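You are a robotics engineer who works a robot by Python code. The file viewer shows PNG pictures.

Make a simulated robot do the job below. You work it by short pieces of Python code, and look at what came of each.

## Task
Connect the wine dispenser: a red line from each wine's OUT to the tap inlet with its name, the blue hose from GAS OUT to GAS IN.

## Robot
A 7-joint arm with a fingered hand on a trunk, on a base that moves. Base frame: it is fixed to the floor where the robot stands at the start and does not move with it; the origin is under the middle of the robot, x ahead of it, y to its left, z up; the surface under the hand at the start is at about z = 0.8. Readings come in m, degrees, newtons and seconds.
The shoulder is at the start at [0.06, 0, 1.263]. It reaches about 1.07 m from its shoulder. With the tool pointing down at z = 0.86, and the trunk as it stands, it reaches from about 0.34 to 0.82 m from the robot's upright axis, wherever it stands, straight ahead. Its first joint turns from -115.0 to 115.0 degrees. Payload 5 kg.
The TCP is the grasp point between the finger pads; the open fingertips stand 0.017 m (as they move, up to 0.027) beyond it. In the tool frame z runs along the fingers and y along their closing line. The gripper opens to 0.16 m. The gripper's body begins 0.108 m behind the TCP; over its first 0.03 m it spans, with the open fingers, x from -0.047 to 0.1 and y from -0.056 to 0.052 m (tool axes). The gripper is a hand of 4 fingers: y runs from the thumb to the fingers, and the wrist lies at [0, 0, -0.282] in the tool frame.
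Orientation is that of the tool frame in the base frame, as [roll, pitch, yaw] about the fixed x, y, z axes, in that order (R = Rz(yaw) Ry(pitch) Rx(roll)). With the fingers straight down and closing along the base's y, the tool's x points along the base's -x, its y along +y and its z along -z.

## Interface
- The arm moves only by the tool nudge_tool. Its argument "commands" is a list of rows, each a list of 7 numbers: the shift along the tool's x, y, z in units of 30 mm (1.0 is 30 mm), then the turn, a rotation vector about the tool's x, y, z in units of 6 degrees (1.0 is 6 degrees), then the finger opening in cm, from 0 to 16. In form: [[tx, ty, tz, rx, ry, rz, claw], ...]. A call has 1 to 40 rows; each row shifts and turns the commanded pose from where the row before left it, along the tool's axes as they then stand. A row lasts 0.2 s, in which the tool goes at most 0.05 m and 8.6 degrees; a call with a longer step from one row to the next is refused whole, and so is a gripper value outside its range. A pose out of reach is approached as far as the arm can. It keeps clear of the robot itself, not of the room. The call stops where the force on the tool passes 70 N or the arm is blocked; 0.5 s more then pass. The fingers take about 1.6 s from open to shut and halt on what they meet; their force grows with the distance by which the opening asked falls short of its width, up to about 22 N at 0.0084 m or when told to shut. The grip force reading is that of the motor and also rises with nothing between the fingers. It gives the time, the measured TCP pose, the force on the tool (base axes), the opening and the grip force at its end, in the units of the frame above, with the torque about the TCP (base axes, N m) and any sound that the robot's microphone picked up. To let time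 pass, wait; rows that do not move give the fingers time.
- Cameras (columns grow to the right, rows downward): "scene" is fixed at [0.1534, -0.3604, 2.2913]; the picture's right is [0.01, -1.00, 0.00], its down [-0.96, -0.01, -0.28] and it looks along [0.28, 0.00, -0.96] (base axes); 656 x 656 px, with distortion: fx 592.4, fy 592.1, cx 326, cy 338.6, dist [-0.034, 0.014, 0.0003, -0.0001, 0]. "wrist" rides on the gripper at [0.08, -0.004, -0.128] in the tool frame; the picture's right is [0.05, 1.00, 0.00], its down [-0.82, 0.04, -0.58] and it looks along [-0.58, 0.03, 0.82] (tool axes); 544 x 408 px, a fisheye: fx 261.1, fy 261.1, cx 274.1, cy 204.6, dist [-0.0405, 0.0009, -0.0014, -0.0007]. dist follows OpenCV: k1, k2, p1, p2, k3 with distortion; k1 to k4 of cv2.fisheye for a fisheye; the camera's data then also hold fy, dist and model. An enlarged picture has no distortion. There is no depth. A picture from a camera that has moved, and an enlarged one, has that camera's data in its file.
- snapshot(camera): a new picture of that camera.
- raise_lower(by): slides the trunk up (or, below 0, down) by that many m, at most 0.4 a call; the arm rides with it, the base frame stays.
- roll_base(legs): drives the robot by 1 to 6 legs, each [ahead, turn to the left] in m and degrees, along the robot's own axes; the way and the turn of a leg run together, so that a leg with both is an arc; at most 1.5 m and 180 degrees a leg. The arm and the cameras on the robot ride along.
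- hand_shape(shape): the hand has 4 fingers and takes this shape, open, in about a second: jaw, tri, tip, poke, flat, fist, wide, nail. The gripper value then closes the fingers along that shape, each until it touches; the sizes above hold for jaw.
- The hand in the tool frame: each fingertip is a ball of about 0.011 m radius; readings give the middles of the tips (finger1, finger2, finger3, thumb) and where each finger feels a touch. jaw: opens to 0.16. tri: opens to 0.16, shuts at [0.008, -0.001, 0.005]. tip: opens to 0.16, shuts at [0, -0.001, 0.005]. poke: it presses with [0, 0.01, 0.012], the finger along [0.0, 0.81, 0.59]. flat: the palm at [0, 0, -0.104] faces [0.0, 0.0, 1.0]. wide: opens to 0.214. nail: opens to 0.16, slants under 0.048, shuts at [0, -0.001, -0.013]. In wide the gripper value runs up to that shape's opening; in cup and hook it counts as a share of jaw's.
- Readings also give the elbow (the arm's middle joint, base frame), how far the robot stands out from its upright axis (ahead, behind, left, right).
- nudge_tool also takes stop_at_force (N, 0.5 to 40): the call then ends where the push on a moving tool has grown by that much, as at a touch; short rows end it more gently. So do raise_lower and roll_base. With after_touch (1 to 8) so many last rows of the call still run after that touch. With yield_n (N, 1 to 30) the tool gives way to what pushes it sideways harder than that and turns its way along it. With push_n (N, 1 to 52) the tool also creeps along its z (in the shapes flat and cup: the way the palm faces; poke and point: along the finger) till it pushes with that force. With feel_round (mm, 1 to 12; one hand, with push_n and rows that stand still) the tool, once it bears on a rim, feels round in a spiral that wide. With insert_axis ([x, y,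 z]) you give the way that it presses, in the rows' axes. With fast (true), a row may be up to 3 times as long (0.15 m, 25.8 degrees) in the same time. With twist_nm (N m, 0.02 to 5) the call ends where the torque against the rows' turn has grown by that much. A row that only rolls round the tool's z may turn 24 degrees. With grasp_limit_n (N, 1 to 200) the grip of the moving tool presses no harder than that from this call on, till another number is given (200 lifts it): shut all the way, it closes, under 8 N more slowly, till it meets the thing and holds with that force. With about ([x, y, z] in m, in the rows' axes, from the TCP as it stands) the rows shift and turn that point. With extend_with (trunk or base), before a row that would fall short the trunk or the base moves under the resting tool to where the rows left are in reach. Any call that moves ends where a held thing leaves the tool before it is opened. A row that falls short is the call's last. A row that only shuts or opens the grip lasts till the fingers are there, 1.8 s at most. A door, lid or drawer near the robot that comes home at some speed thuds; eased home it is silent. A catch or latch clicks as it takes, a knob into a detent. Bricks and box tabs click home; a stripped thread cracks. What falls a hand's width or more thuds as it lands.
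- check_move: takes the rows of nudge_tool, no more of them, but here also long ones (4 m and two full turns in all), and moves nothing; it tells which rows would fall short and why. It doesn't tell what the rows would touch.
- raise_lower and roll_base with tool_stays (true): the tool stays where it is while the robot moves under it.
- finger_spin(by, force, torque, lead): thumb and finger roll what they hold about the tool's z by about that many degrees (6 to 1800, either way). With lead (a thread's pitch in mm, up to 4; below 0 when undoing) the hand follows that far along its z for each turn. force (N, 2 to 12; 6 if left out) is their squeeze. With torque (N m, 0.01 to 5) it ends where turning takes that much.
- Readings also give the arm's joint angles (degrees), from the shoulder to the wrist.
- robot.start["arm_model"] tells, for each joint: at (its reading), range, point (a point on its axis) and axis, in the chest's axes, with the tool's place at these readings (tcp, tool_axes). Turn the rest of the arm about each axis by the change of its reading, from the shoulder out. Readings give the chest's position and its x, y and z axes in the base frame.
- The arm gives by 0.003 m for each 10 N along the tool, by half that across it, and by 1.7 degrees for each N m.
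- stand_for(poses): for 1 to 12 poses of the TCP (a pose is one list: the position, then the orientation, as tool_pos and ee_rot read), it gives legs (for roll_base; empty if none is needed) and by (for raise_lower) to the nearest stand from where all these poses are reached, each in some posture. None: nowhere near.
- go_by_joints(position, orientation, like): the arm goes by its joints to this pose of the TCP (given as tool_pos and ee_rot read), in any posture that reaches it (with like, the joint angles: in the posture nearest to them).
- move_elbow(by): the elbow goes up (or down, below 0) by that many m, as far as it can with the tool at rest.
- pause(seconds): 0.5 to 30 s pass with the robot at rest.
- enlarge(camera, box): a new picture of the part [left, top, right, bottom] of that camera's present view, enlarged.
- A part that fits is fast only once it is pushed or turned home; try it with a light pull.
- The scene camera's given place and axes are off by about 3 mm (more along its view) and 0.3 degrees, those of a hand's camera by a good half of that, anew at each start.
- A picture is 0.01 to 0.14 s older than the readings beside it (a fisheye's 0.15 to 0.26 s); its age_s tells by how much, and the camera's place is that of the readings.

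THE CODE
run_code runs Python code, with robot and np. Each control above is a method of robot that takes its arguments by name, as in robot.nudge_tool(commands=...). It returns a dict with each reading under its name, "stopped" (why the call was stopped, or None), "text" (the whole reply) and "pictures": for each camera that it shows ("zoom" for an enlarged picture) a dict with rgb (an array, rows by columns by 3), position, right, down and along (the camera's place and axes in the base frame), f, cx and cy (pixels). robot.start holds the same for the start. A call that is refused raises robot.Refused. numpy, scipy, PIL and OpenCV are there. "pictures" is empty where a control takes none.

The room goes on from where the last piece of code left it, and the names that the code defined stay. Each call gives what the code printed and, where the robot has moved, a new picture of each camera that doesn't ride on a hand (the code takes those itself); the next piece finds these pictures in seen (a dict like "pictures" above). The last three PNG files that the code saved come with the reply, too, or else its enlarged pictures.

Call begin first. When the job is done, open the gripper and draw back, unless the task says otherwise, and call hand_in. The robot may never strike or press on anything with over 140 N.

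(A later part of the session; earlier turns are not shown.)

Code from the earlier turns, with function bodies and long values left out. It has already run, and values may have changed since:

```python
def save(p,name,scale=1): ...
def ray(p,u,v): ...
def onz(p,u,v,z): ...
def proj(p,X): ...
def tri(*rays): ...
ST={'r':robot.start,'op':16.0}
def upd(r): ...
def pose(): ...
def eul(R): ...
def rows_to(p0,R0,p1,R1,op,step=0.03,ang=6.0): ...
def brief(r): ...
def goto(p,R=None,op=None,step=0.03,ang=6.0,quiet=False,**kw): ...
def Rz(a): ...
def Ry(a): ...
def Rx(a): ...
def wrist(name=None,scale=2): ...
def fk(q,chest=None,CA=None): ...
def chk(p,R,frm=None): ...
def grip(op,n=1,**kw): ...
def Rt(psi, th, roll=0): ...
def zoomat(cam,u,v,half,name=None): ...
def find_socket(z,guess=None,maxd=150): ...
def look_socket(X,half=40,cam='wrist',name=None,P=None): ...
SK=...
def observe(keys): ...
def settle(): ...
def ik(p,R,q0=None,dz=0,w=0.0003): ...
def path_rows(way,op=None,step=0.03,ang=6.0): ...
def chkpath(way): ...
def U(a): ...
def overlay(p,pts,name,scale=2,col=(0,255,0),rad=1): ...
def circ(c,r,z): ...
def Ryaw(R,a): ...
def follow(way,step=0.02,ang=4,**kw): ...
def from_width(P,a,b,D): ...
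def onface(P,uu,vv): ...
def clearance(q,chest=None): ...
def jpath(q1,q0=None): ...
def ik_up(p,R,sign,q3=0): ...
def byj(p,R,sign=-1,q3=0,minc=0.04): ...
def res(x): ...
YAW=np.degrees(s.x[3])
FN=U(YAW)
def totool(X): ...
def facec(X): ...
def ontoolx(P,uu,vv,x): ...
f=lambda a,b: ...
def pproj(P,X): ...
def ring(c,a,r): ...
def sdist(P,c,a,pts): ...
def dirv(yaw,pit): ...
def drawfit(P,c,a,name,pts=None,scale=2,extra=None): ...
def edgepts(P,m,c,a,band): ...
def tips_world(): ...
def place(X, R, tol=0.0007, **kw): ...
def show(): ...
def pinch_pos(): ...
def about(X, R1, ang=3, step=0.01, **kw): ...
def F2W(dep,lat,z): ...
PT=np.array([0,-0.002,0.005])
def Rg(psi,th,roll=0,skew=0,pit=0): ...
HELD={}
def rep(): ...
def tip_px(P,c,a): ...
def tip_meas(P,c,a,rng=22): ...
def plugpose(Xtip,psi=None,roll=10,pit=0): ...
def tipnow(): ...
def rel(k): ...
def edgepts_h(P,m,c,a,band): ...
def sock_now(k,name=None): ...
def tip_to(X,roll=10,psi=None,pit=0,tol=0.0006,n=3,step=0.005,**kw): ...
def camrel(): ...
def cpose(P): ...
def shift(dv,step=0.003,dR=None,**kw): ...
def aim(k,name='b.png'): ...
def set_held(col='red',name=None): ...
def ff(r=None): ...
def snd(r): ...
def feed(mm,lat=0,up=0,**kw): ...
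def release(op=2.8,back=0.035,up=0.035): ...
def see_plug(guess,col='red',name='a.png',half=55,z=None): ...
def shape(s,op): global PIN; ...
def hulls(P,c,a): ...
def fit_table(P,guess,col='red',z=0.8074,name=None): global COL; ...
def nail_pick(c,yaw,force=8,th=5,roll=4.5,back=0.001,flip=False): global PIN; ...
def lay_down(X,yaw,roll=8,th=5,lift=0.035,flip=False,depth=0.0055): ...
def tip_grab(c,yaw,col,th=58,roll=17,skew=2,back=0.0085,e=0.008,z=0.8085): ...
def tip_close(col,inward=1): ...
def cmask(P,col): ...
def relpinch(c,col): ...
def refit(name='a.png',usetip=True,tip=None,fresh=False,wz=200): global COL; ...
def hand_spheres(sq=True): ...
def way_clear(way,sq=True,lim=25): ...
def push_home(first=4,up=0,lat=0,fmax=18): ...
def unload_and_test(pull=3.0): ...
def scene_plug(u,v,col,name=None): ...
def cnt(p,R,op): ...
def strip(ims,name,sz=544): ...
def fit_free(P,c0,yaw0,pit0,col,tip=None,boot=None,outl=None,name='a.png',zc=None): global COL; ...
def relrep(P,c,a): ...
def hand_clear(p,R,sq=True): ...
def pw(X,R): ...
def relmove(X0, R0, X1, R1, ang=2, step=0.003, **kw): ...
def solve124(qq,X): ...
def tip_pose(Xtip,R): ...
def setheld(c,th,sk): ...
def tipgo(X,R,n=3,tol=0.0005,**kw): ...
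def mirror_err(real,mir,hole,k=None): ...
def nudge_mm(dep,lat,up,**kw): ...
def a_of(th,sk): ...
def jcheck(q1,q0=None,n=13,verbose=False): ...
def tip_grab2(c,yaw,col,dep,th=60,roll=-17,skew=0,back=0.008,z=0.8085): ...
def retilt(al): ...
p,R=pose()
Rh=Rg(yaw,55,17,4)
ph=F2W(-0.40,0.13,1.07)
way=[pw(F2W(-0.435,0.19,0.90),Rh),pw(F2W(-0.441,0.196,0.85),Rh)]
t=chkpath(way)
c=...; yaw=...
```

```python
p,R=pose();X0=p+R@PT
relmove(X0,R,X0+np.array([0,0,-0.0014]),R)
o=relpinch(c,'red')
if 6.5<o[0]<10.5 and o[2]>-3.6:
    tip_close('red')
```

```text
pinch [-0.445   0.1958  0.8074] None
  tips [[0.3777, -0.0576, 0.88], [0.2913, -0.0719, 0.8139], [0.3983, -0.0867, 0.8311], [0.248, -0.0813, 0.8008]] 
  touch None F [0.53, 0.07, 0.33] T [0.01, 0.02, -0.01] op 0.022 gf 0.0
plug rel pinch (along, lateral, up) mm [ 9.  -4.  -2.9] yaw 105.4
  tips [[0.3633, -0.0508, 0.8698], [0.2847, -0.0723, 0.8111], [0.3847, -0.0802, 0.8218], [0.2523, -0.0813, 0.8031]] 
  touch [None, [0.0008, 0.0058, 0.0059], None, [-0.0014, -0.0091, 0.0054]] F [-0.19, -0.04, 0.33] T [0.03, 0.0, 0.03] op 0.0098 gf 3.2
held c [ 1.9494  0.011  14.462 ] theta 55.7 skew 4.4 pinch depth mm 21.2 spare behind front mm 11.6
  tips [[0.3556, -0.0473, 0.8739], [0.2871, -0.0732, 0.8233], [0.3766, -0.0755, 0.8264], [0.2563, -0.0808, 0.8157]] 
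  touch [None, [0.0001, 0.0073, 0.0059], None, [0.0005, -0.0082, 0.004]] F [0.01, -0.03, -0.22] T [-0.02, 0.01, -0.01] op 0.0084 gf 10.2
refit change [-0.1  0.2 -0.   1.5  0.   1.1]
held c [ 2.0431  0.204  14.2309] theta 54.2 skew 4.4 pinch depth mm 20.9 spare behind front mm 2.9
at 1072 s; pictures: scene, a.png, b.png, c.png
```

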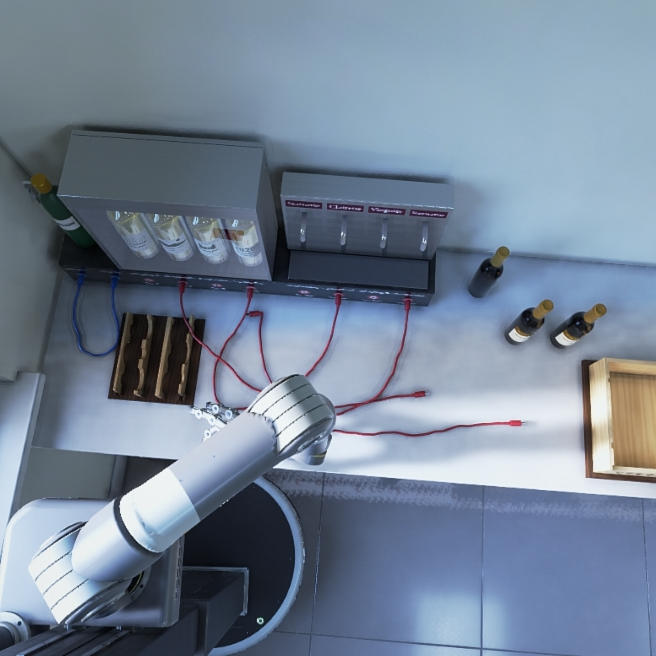

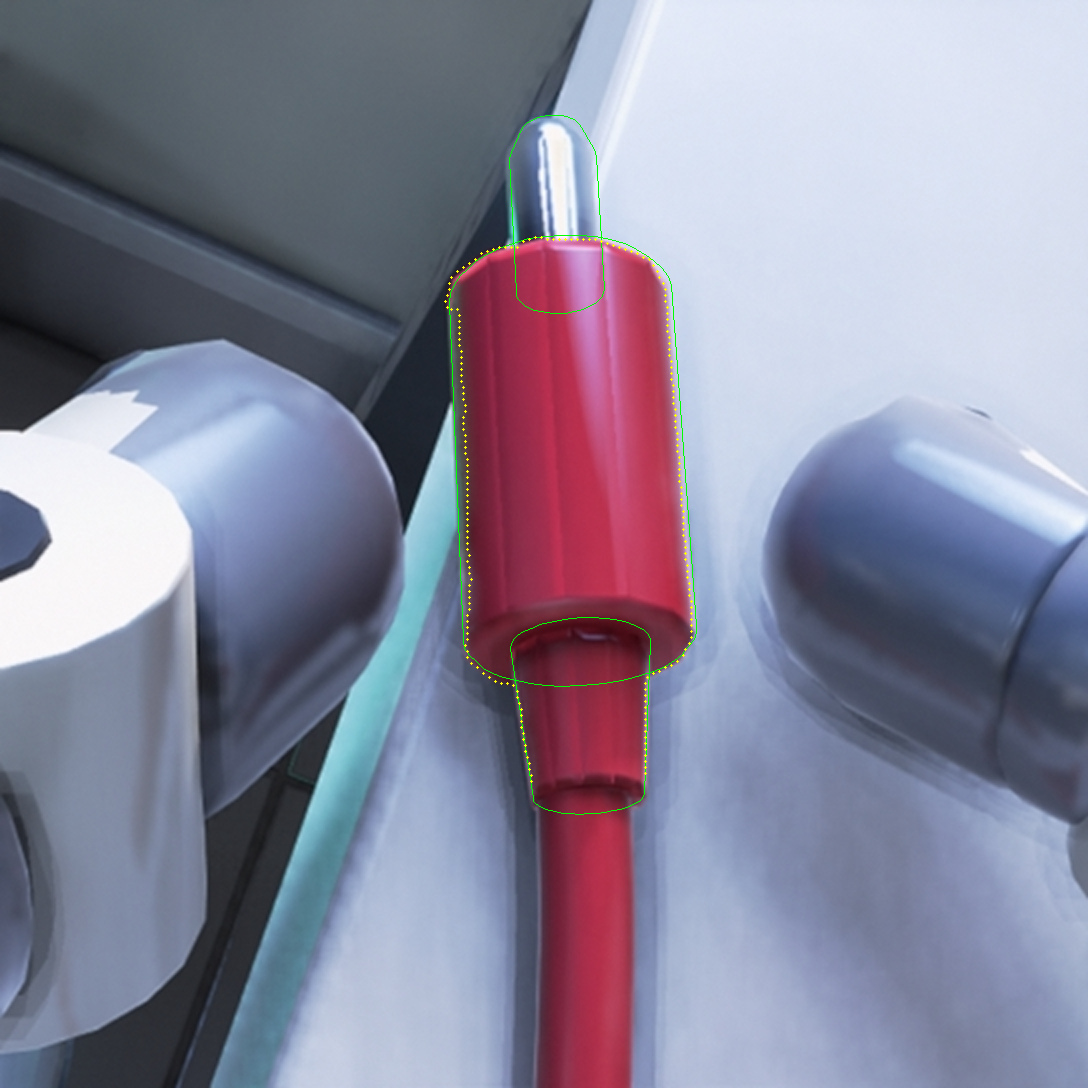

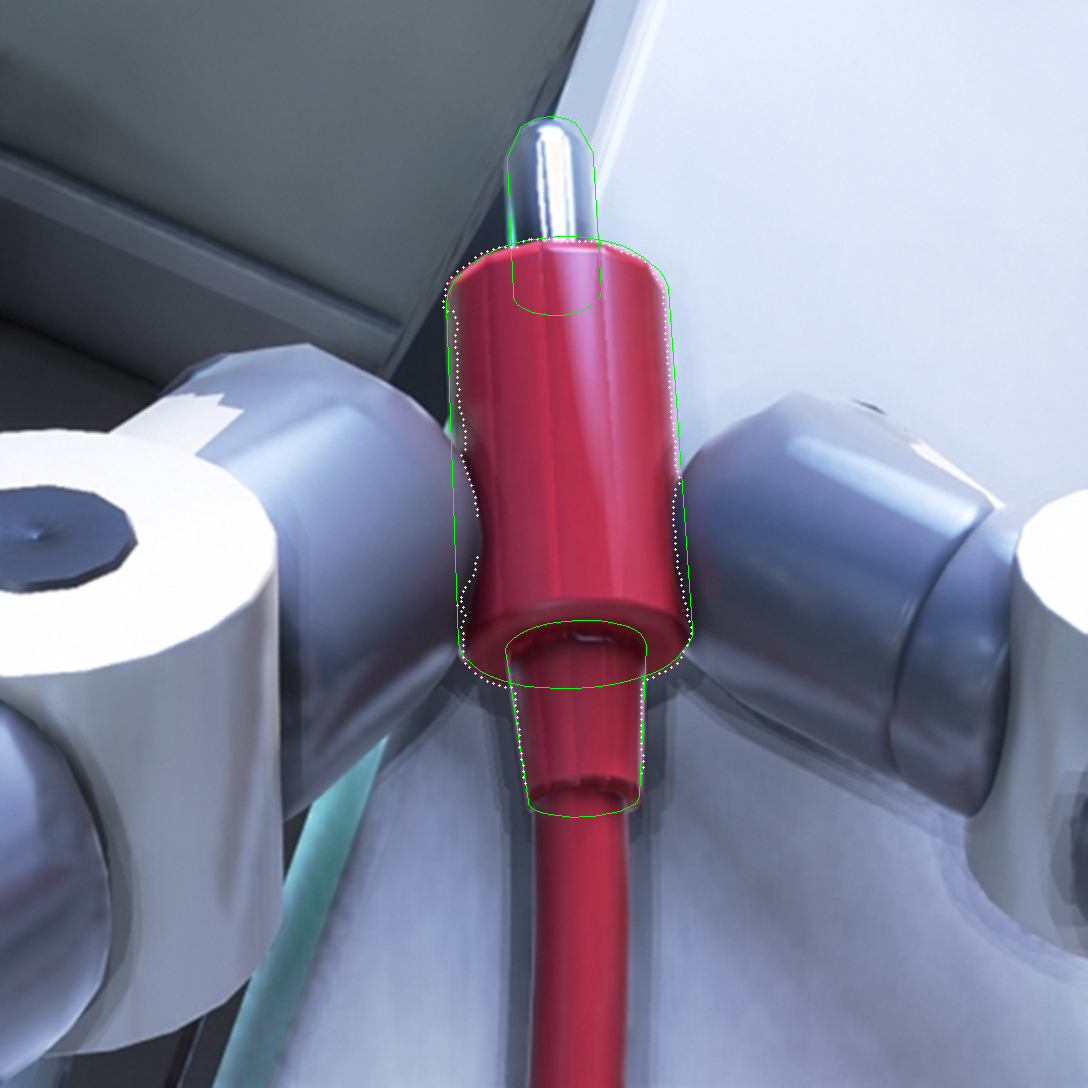

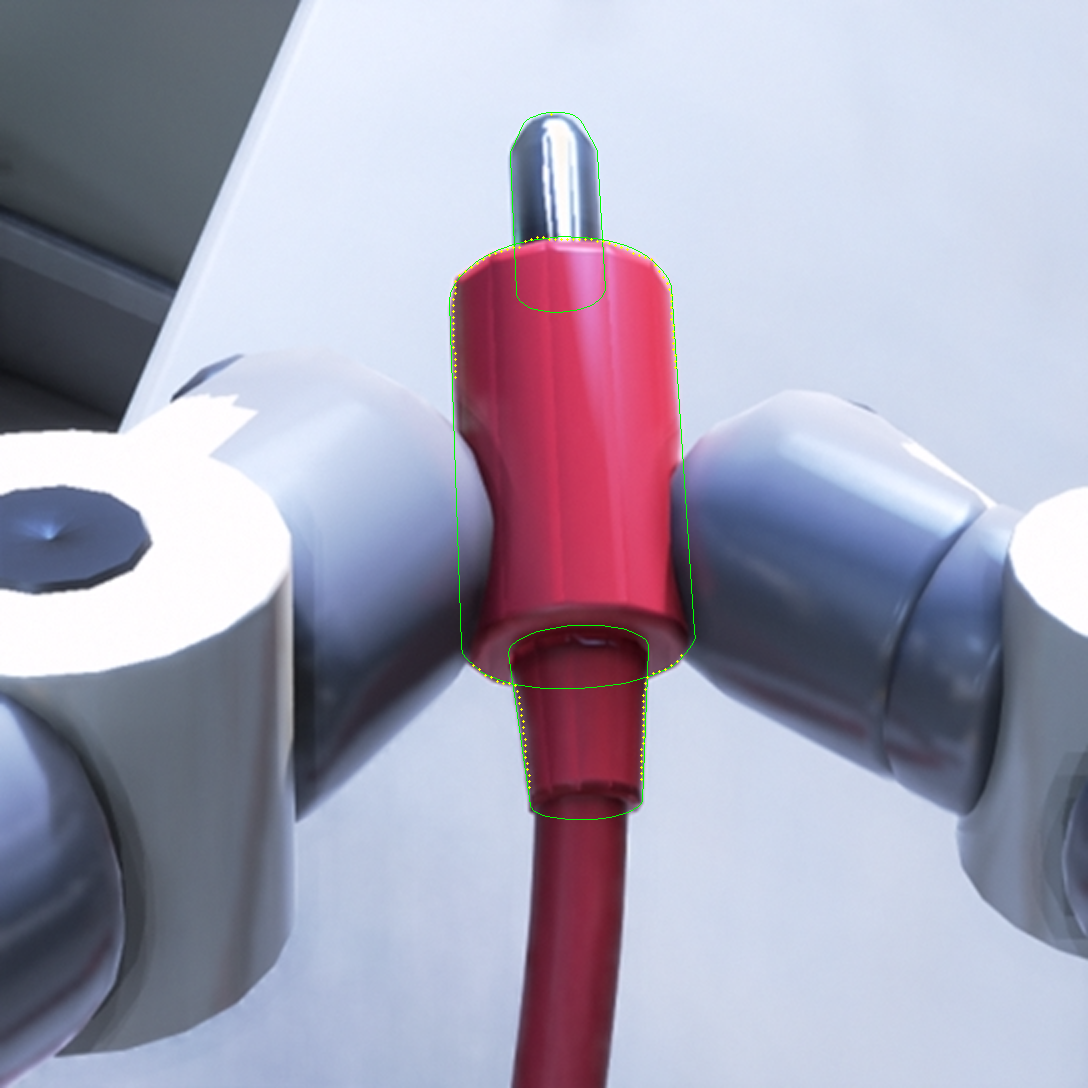

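```python
way=[plugpose(F2W(-0.40,0.225,0.89),100,15),plugpose(F2W(-0.33,0.235,0.905),70,14),plugpose(F2W(-0.26,0.24,0.91),35,14),plugpose(F2W(-0.18,0.255,0.91),5,14)]
print(way_clear(way));t=chkpath(way);print(t)
if 'every row' in t:
    follow(way,step=0.015,ang=4);settle();show()
    wrist('w.png');refit('c.png')
```

```text
{}
10 rows: every row is in reach
t=1078.5 pos=[0.4962, -0.0349, 0.914] rot=[156.6, -53.2, 19.6] F=[0.3, -0.2, 0.2] op=0.0084 gf=10.3 stop=None [79.4, 106.5, 38.0, 139.4, 6.7, -91.9, 21.6]
  tips [[0.5172, -0.1205, 0.9573], [0.5018, -0.0503, 0.914], [0.4828, -0.1322, 0.9098], [0.4999, -0.0176, 0.9083]] 
  touch [None, [-0.0001, 0.008, 0.0054], None, [-0.0008, -0.0081, 0.0046]] F [-0.01, -0.16, -0.04] T [-0.02, -0.02, 0.03] op 0.0085 gf 9.8
refit change [-0.   0.1 -0.   6.9 -1.4  0.2]
held c [ 2.7362  0.1057 13.6443] theta 47.2 skew 5.8 pinch depth mm 20.4 spare behind front mm 1.6
at 1080 s; pictures: scene, w.png, c.png
```

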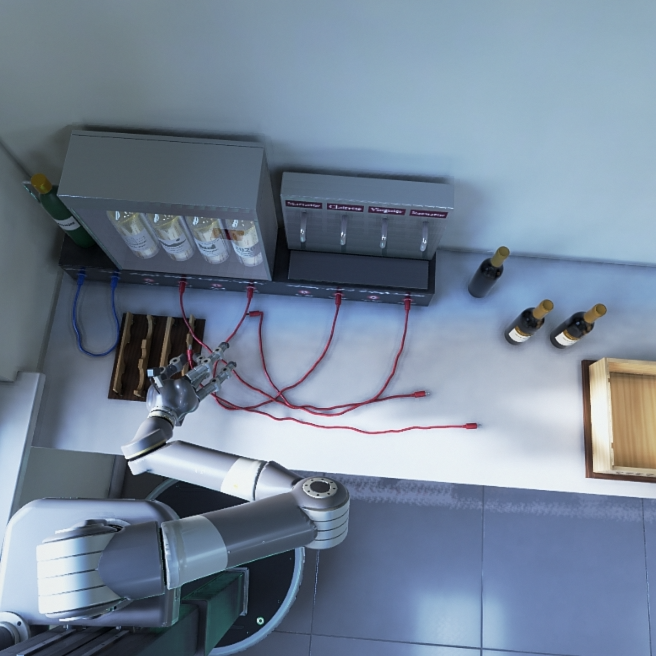

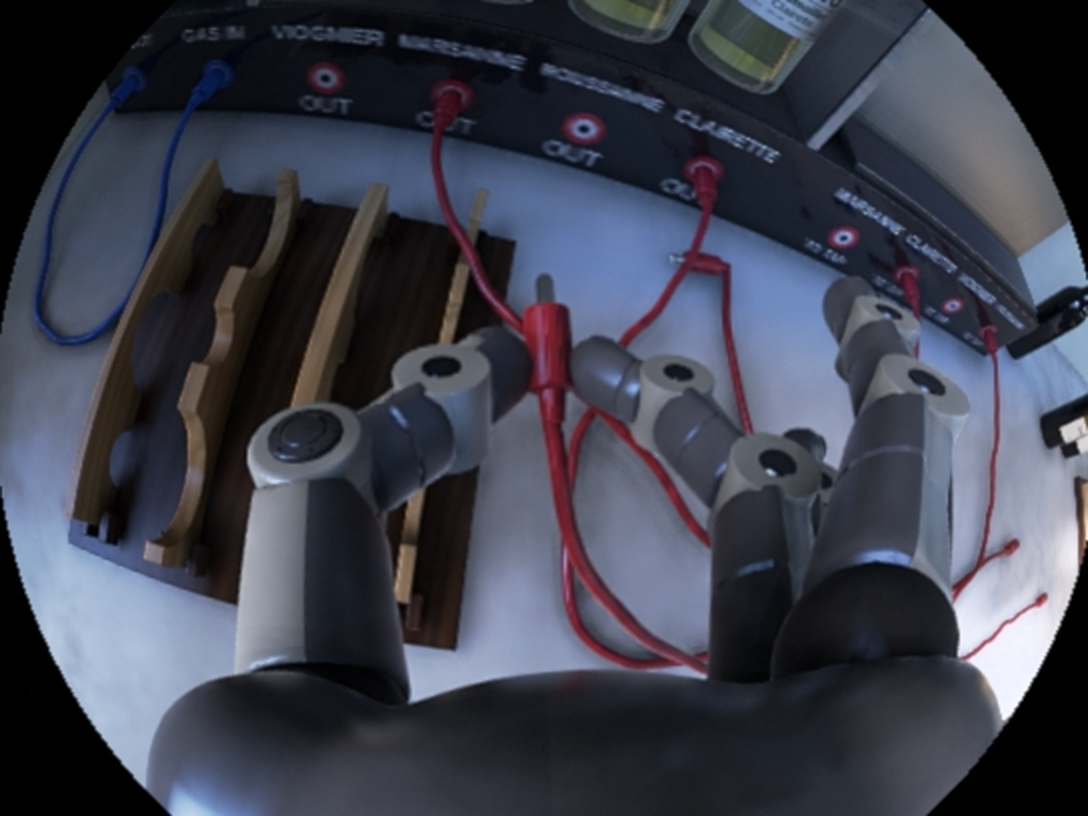

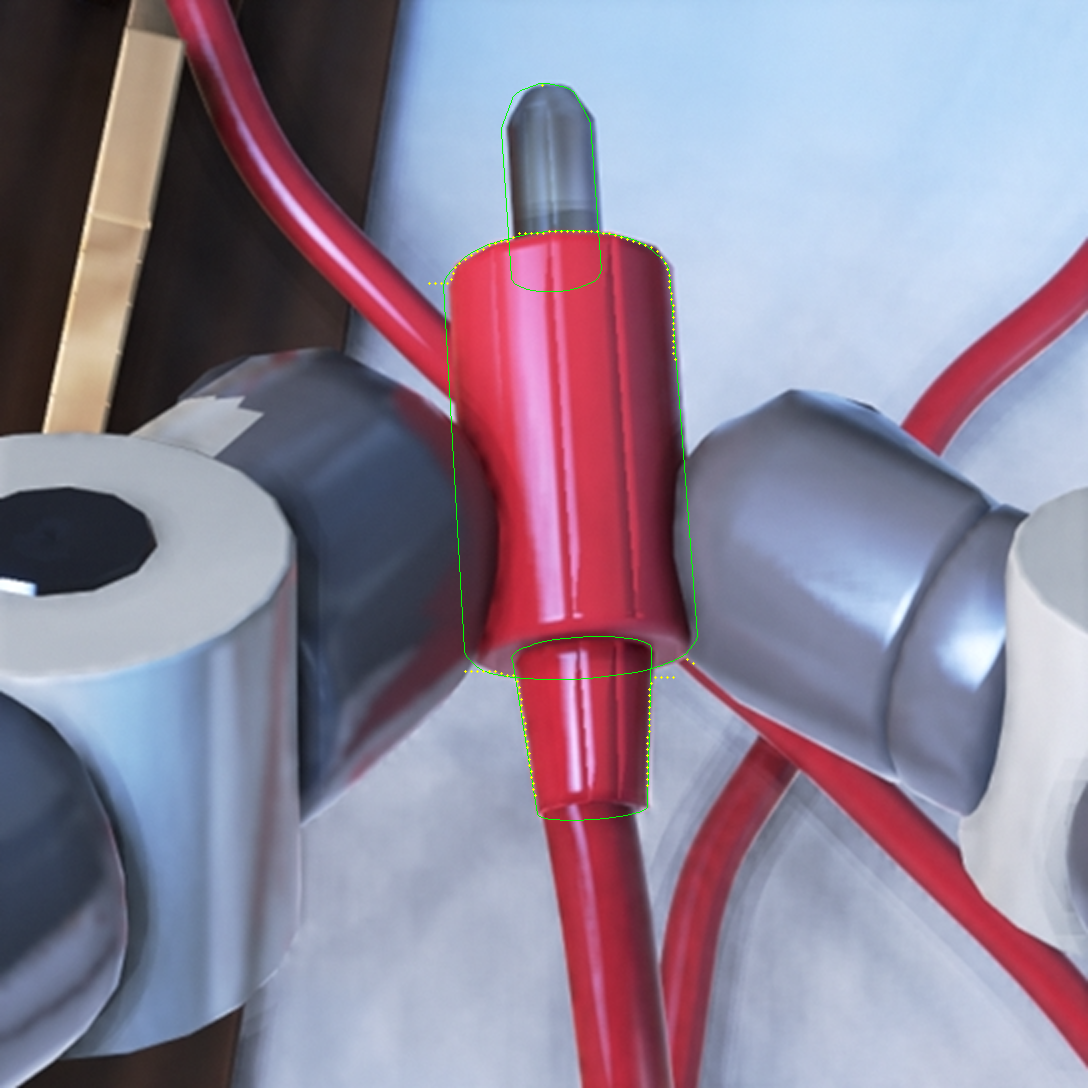

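```python
sv=(HELD['c'].copy(),HELD['a'].copy())
C,rad=hand_spheres(True)
for ro in (12,15,18,21):
    out=[]
    for d in (-0.012,-0.005,0.005,0.014):
        p,R=plugpose(SK['vo']+FN*d,None,ro);cl=hand_clear(p,R)
        out.append((cl['rack'],cl['plinth'][0]))
    Q=np.array([facec(p+R@x) for x in C]);i=7
    print(ro,out,'spare low',Q[7].round(3),Q[8].round(3),'thumb',Q[17].round(3),Q[18].round(3),Q[19].round(3))
print(rad)
```

```text
12 [((-8, 7), 26), ((-1, 7), 19), ((1, 8), 9), ((5, 8), 0)] spare low [-0.051  0.317  0.84 ] [-0.069  0.332  0.855] thumb [-0.02   0.433  0.839] [-0.032  0.448  0.848] [-0.057  0.471  0.868]
15 [((-6, 7), 26), ((0, 7), 19), ((5, 8), 9), ((8, 8), 0)] spare low [-0.051  0.317  0.845] [-0.069  0.333  0.859] thumb [-0.02   0.433  0.838] [-0.032  0.449  0.846] [-0.057  0.473  0.865]
18 [((-2, 7), 26), ((2, 7), 19), ((9, 8), 9), ((11, 8), 0)] spare low [-0.051  0.318  0.85 ] [-0.069  0.334  0.863] thumb [-0.02   0.432  0.836] [-0.032  0.449  0.844] [-0.057  0.474  0.861]
21 [((3, 19), 26), ((3, 19), 19), ((7, 19), 9), ((14, 19), 0)] spare low [-0.051  0.318  0.855] [-0.069  0.336  0.867] thumb [-0.02   0.432  0.835] [-0.032  0.449  0.842] [-0.057  0.475  0.858]
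[0.011  0.013  0.014  0.012  0.018  0.025  0.026  0.011  0.013  0.014
 0.012  0.018  0.025  0.026  0.011  0.014  0.014  0.0135 0.016  0.016
 0.018  0.018  0.04   0.045  0.055 ]
at 1080 s; pictures: none, as the robot has not moved
```

```python
CUR='vo'
way=[plugpose(F2W(-0.12,0.33,0.92),YAW,18),plugpose(F2W(-0.05,0.40,0.90),YAW,19),plugpose(F2W(-0.022,0.41,0.875),YAW,19),plugpose(F2W(-0.012,0.41,0.852),YAW,19)]
print(way_clear(way));t=chkpath(way);print(t)
if 'every row' in t:
    follow(way,step=0.012,ang=3);settle();show();print(ST['r']['elbow'])
    wrist('w.png');P=zoomat('wrist',272,185,55);save(P,'c.png',2)
```

```text
{'rack': (11, 18)}
6 rows: every row is in reach
t=1087.7 pos=[0.6775, 0.1128, 0.8595] rot=[151.9, -45.4, 10.8] F=[0.1, -0.3, 0.2] op=0.0087 gf=10.0 stop=None [3.7, 82.6, 32.7, 99.6, 66.3, -84.5, 59.9]
  tips [[0.6853, 0.0269, 0.9095], [0.6789, 0.0977, 0.8601], [0.6445, 0.0201, 0.8653], [0.6838, 0.1282, 0.8515]] 
  touch [None, [-0.0005, 0.0076, 0.0056], None, [-0.0005, -0.0074, 0.0071]] F [0.31, 0.05, 0.33] T [-0.03, -0.01, 0.05] op 0.0087 gf 9.2
[0.4495, -0.004, 1.3661]
at 1088 s; pictures: scene, w.png, c.png
```

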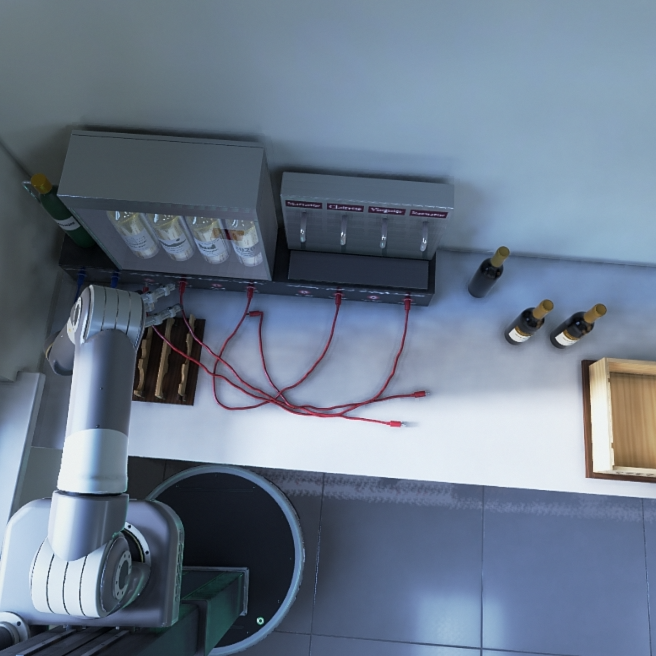

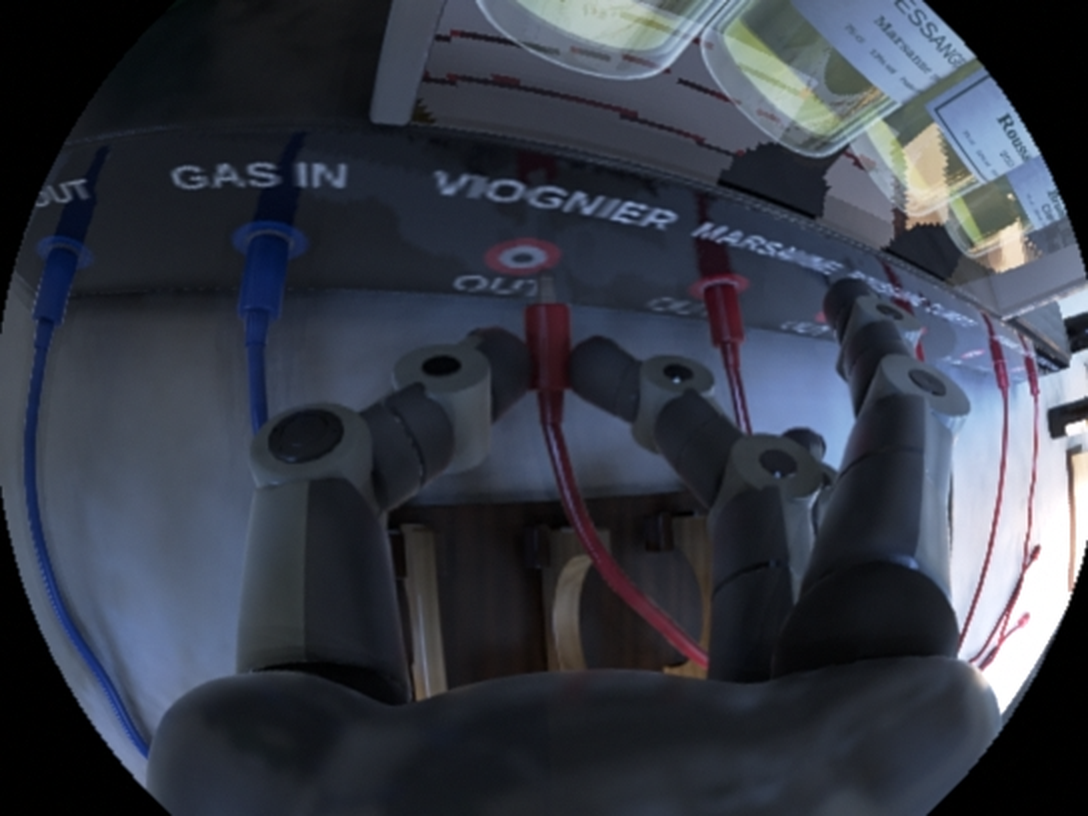

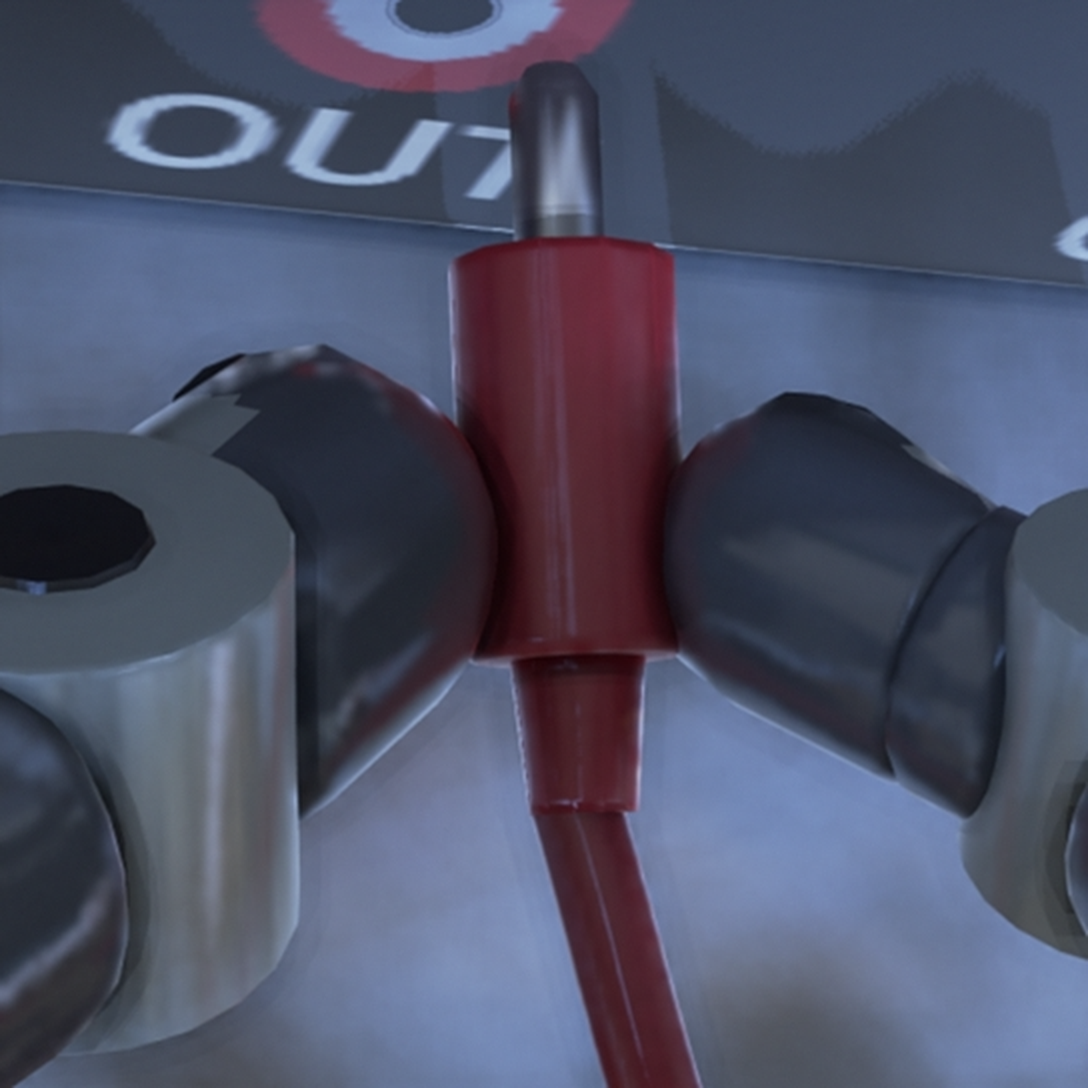

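```python
refit('c.png',tip=(276,30.5))
for pit in (0,4,8):
  for ro in (17,20):
    out=[]
    for d in (-0.005,0.004,0.014):
        p,R=plugpose(SK['vo']+FN*d,None,ro,pit);cl=hand_clear(p,R)
        out.append((cl['rack'],cl['plinth'][0]))
    print(pit,ro,out,facec(p+R@C[7]).round(3))
```

```text
refit change [0.1 0.  0.  6.  1.4 3.4]
held c [ 3.3414  0.3152 13.2295] theta 41.2 skew 4.3 pinch depth mm 20.6 spare behind front mm -3.3
0 17 [((3, 7), 14), ((11, 7), 5), ((15, 8), -5)] [-0.051  0.318  0.851]
0 20 [((7, 7), 14), ((13, 19), 5), ((19, 8), -5)] [-0.051  0.318  0.856]
4 17 [((0, 7), 17), ((7, 8), 8), ((9, 8), -2)] [-0.051  0.318  0.846]
4 20 [((3, 7), 17), ((8, 19), 8), ((13, 8), -2)] [-0.052  0.318  0.851]
8 17 [((-2, 7), 21), ((1, 8), 12), ((4, 8), 2)] [-0.052  0.318  0.842]
8 20 [((-1, 7), 21), ((4, 19), 12), ((7, 8), 2)] [-0.052  0.318  0.846]
at 1088 s; pictures: c.png
```

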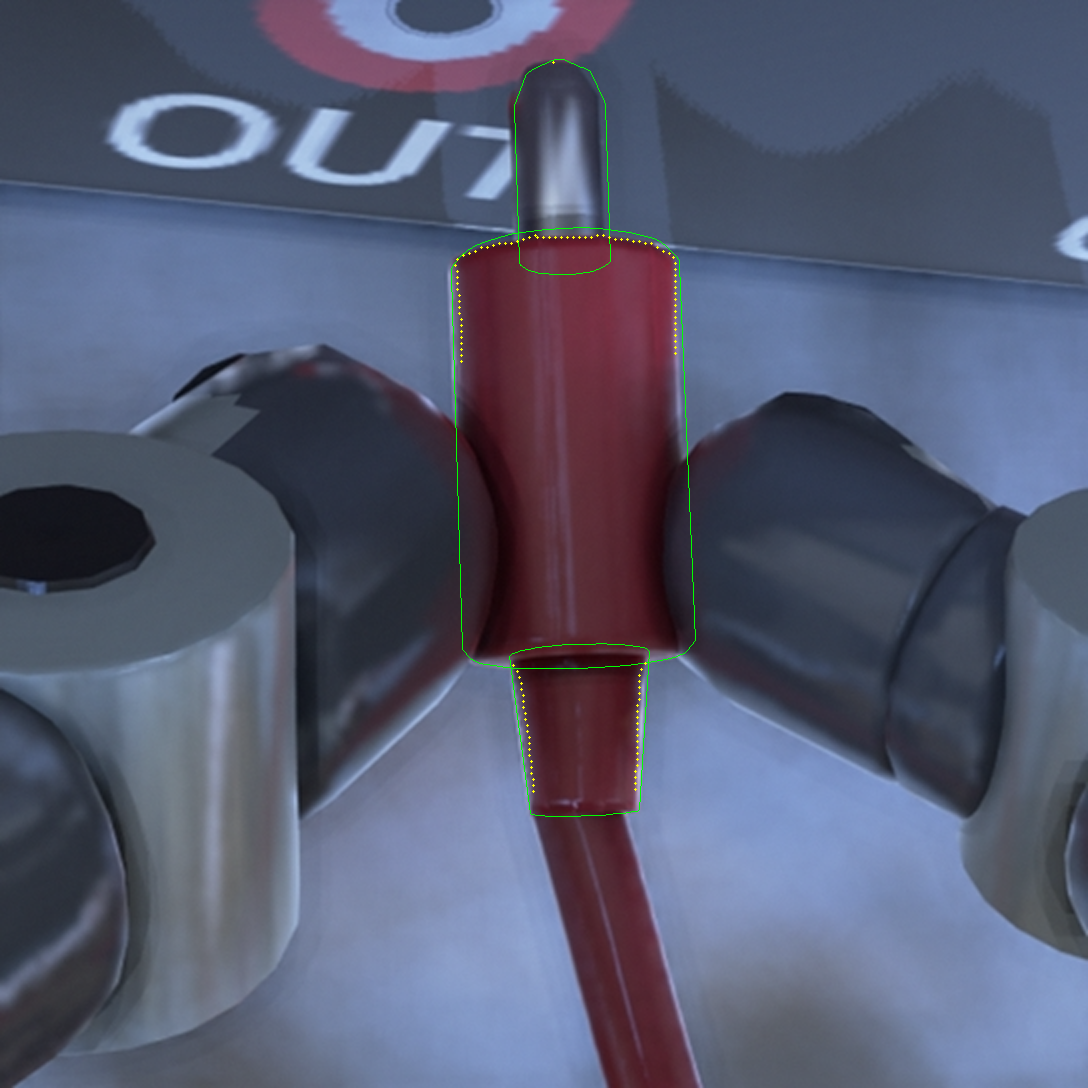

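```python
setheld([3.9,0.0,12.6],36,4.8);rep()
P=zoomat('wrist',272,185,55);p,R=cpose(P);drawfit(P,p+R@HELD['c'],R@HELD['a'],'c.png')
for pit in (0,3,6):
    p,R=plugpose(SK['vo']-FN*0.005,None,19,pit);print(pit,{k:v for k,v in hand_clear(p,R).items() if v[0]<20})
tip_to(SK['vo']-FN*0.005,roll=19,pit=4);settle();show()
e=aim('vo')
```

```text
held c [ 3.9  0.  12.6] theta 36.0 skew 4.8 pinch depth mm 20.2 spare behind front mm -4.5
0 {'rack': (6, 7), 'plinth': (12, 0), 'cab': (12, 0)}
3 {'rack': (3, 7), 'plinth': (15, 0), 'cab': (15, 0)}
6 {'rack': (-1, 7), 'counter': (19, 17), 'plinth': (18, 0), 'cab': (18, 0)}
  tips [[0.6935, 0.0242, 0.889], [0.6844, 0.0959, 0.8425], [0.6477, 0.0207, 0.8496], [0.6897, 0.126, 0.8343]] 
  touch [None, [-0.0012, 0.0072, 0.0057], None, [-0.0009, -0.0077, 0.0056]] F [0.57, -0.1, 0.0] T [-0.02, 0.01, -0.03] op 0.0094 gf 10.7
tip - socket mm [-6.3 -0.3 -0.8] angles [-0.1  4.1] socket-model [-0.  -0.5 -0.1]
at 1091 s; pictures: scene, c.png, b.png
```

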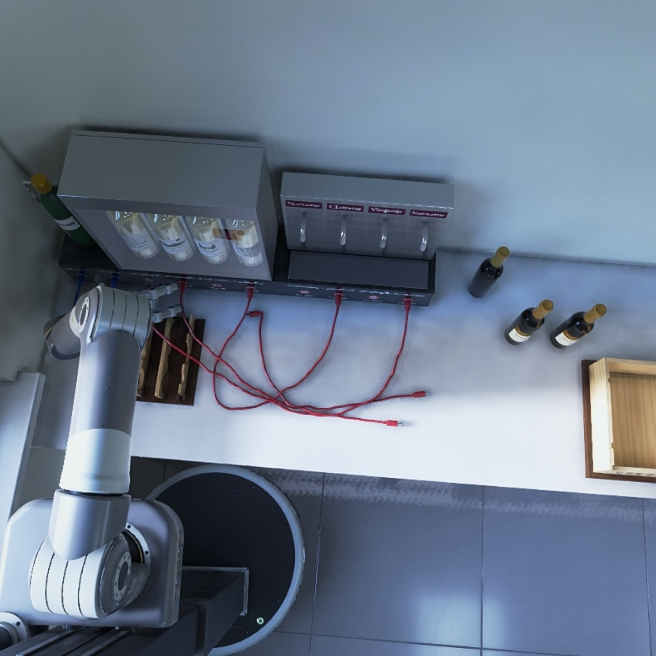

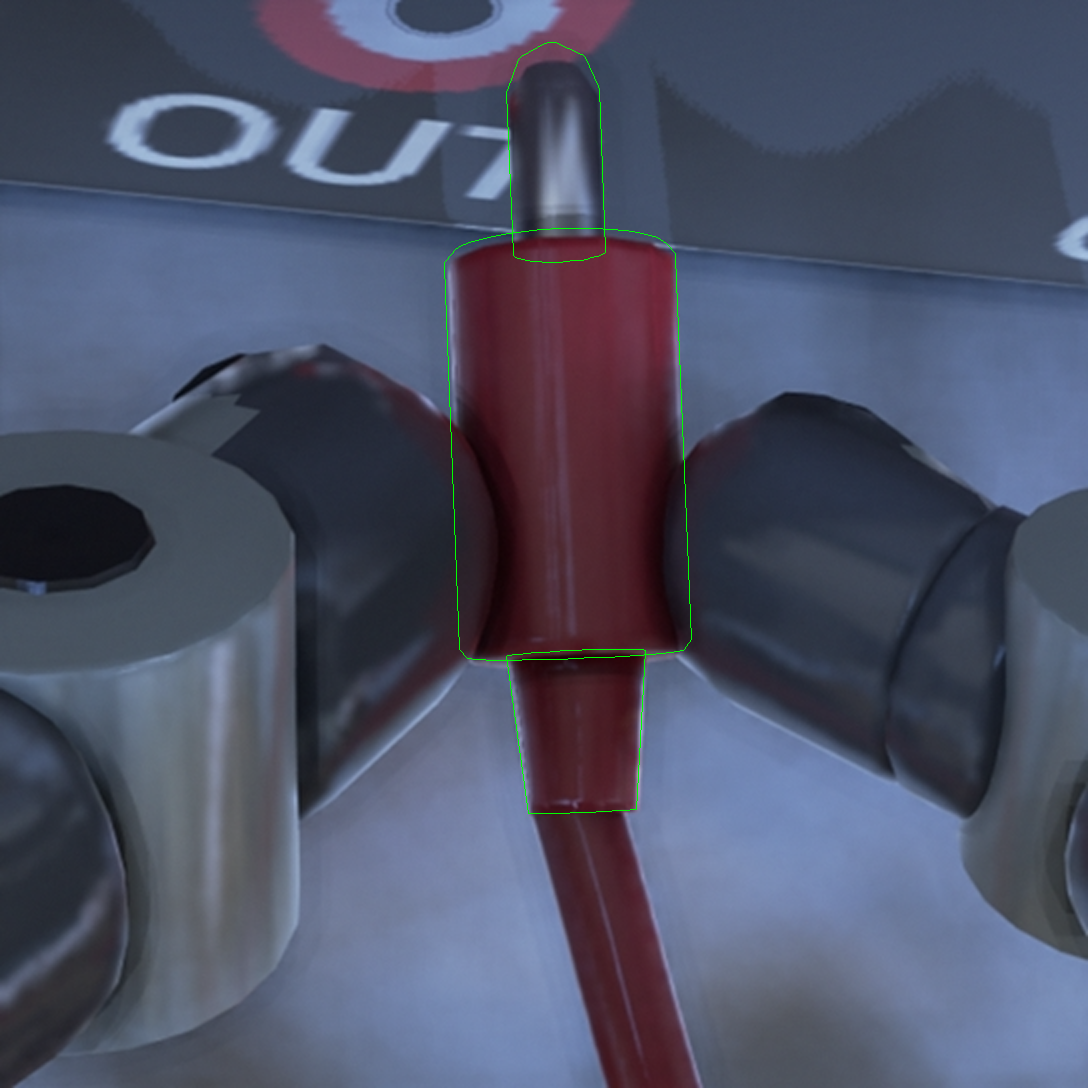

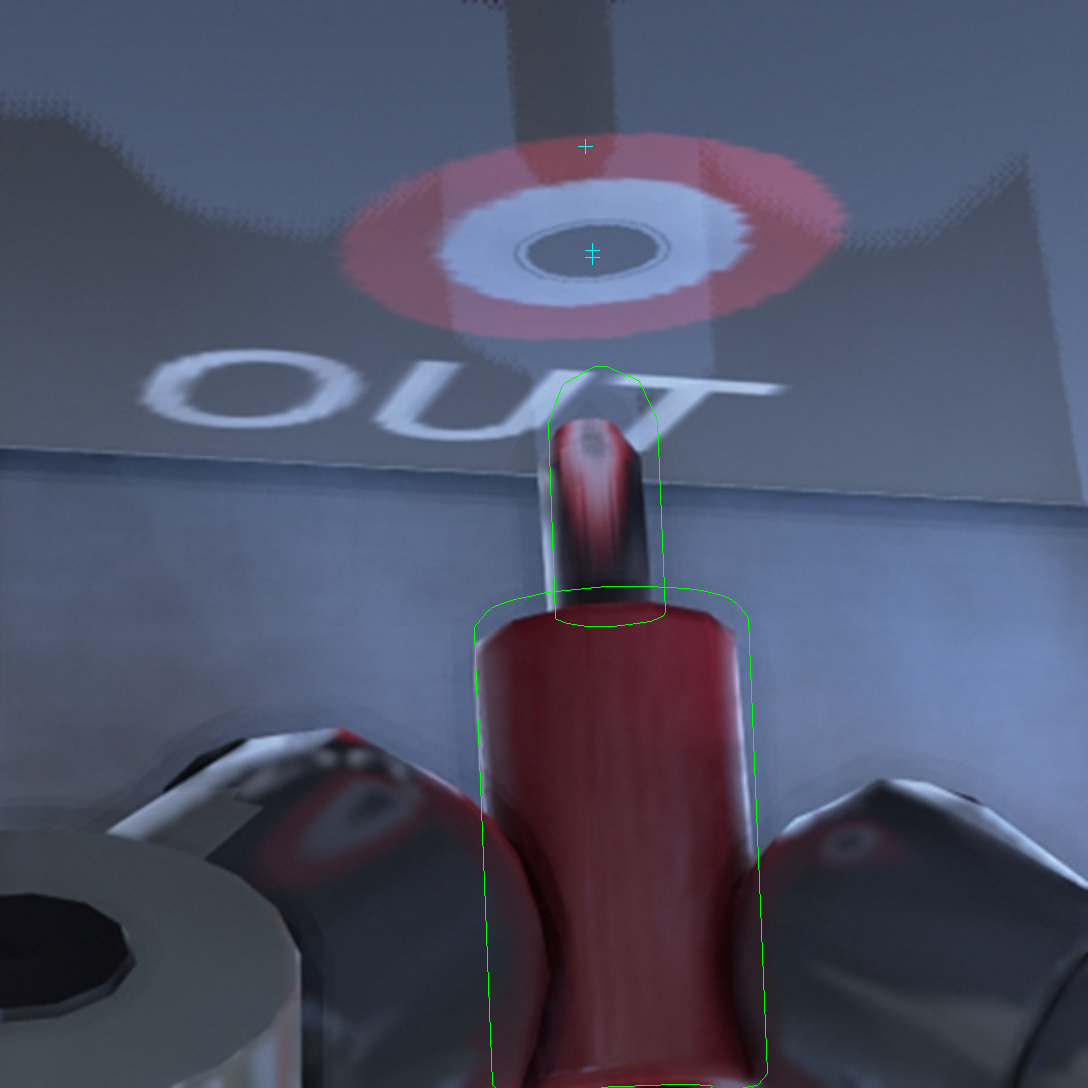

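```python
em=mirror_err((590,420),(566,188),(592,250))
P=zoomat('wrist',272,185,55);save(P,'a.png',2)
HELD['c'],HELD['a']=sv[0].copy(),sv[1].copy()
P2=zoomat('wrist',268,150,45);o,d=ray(P2,295,210);tp=pproj(P,o+d*0.16)[0];print(tp)
refit('c.png',tip=tp)
e=aim('vo')
```

```text
tip - hole (depth, lat, up) mm [-6.8 -1.8 -7.3]
[270.9161  43.8442]
refit change [-0.2  0.1 -0.  -0.3 -0.1  3.7]
held c [ 2.6006  0.2554 13.554 ] theta 47.5 skew 5.8 pinch depth mm 21.1 spare behind front mm 1.9
tip - socket mm [-6.9 -2.3 -7.4] angles [-2.8 -7.1] socket-model [-0.  -0.5 -0.1]
at 1091 s; pictures: a.png, c.png, b.png
```

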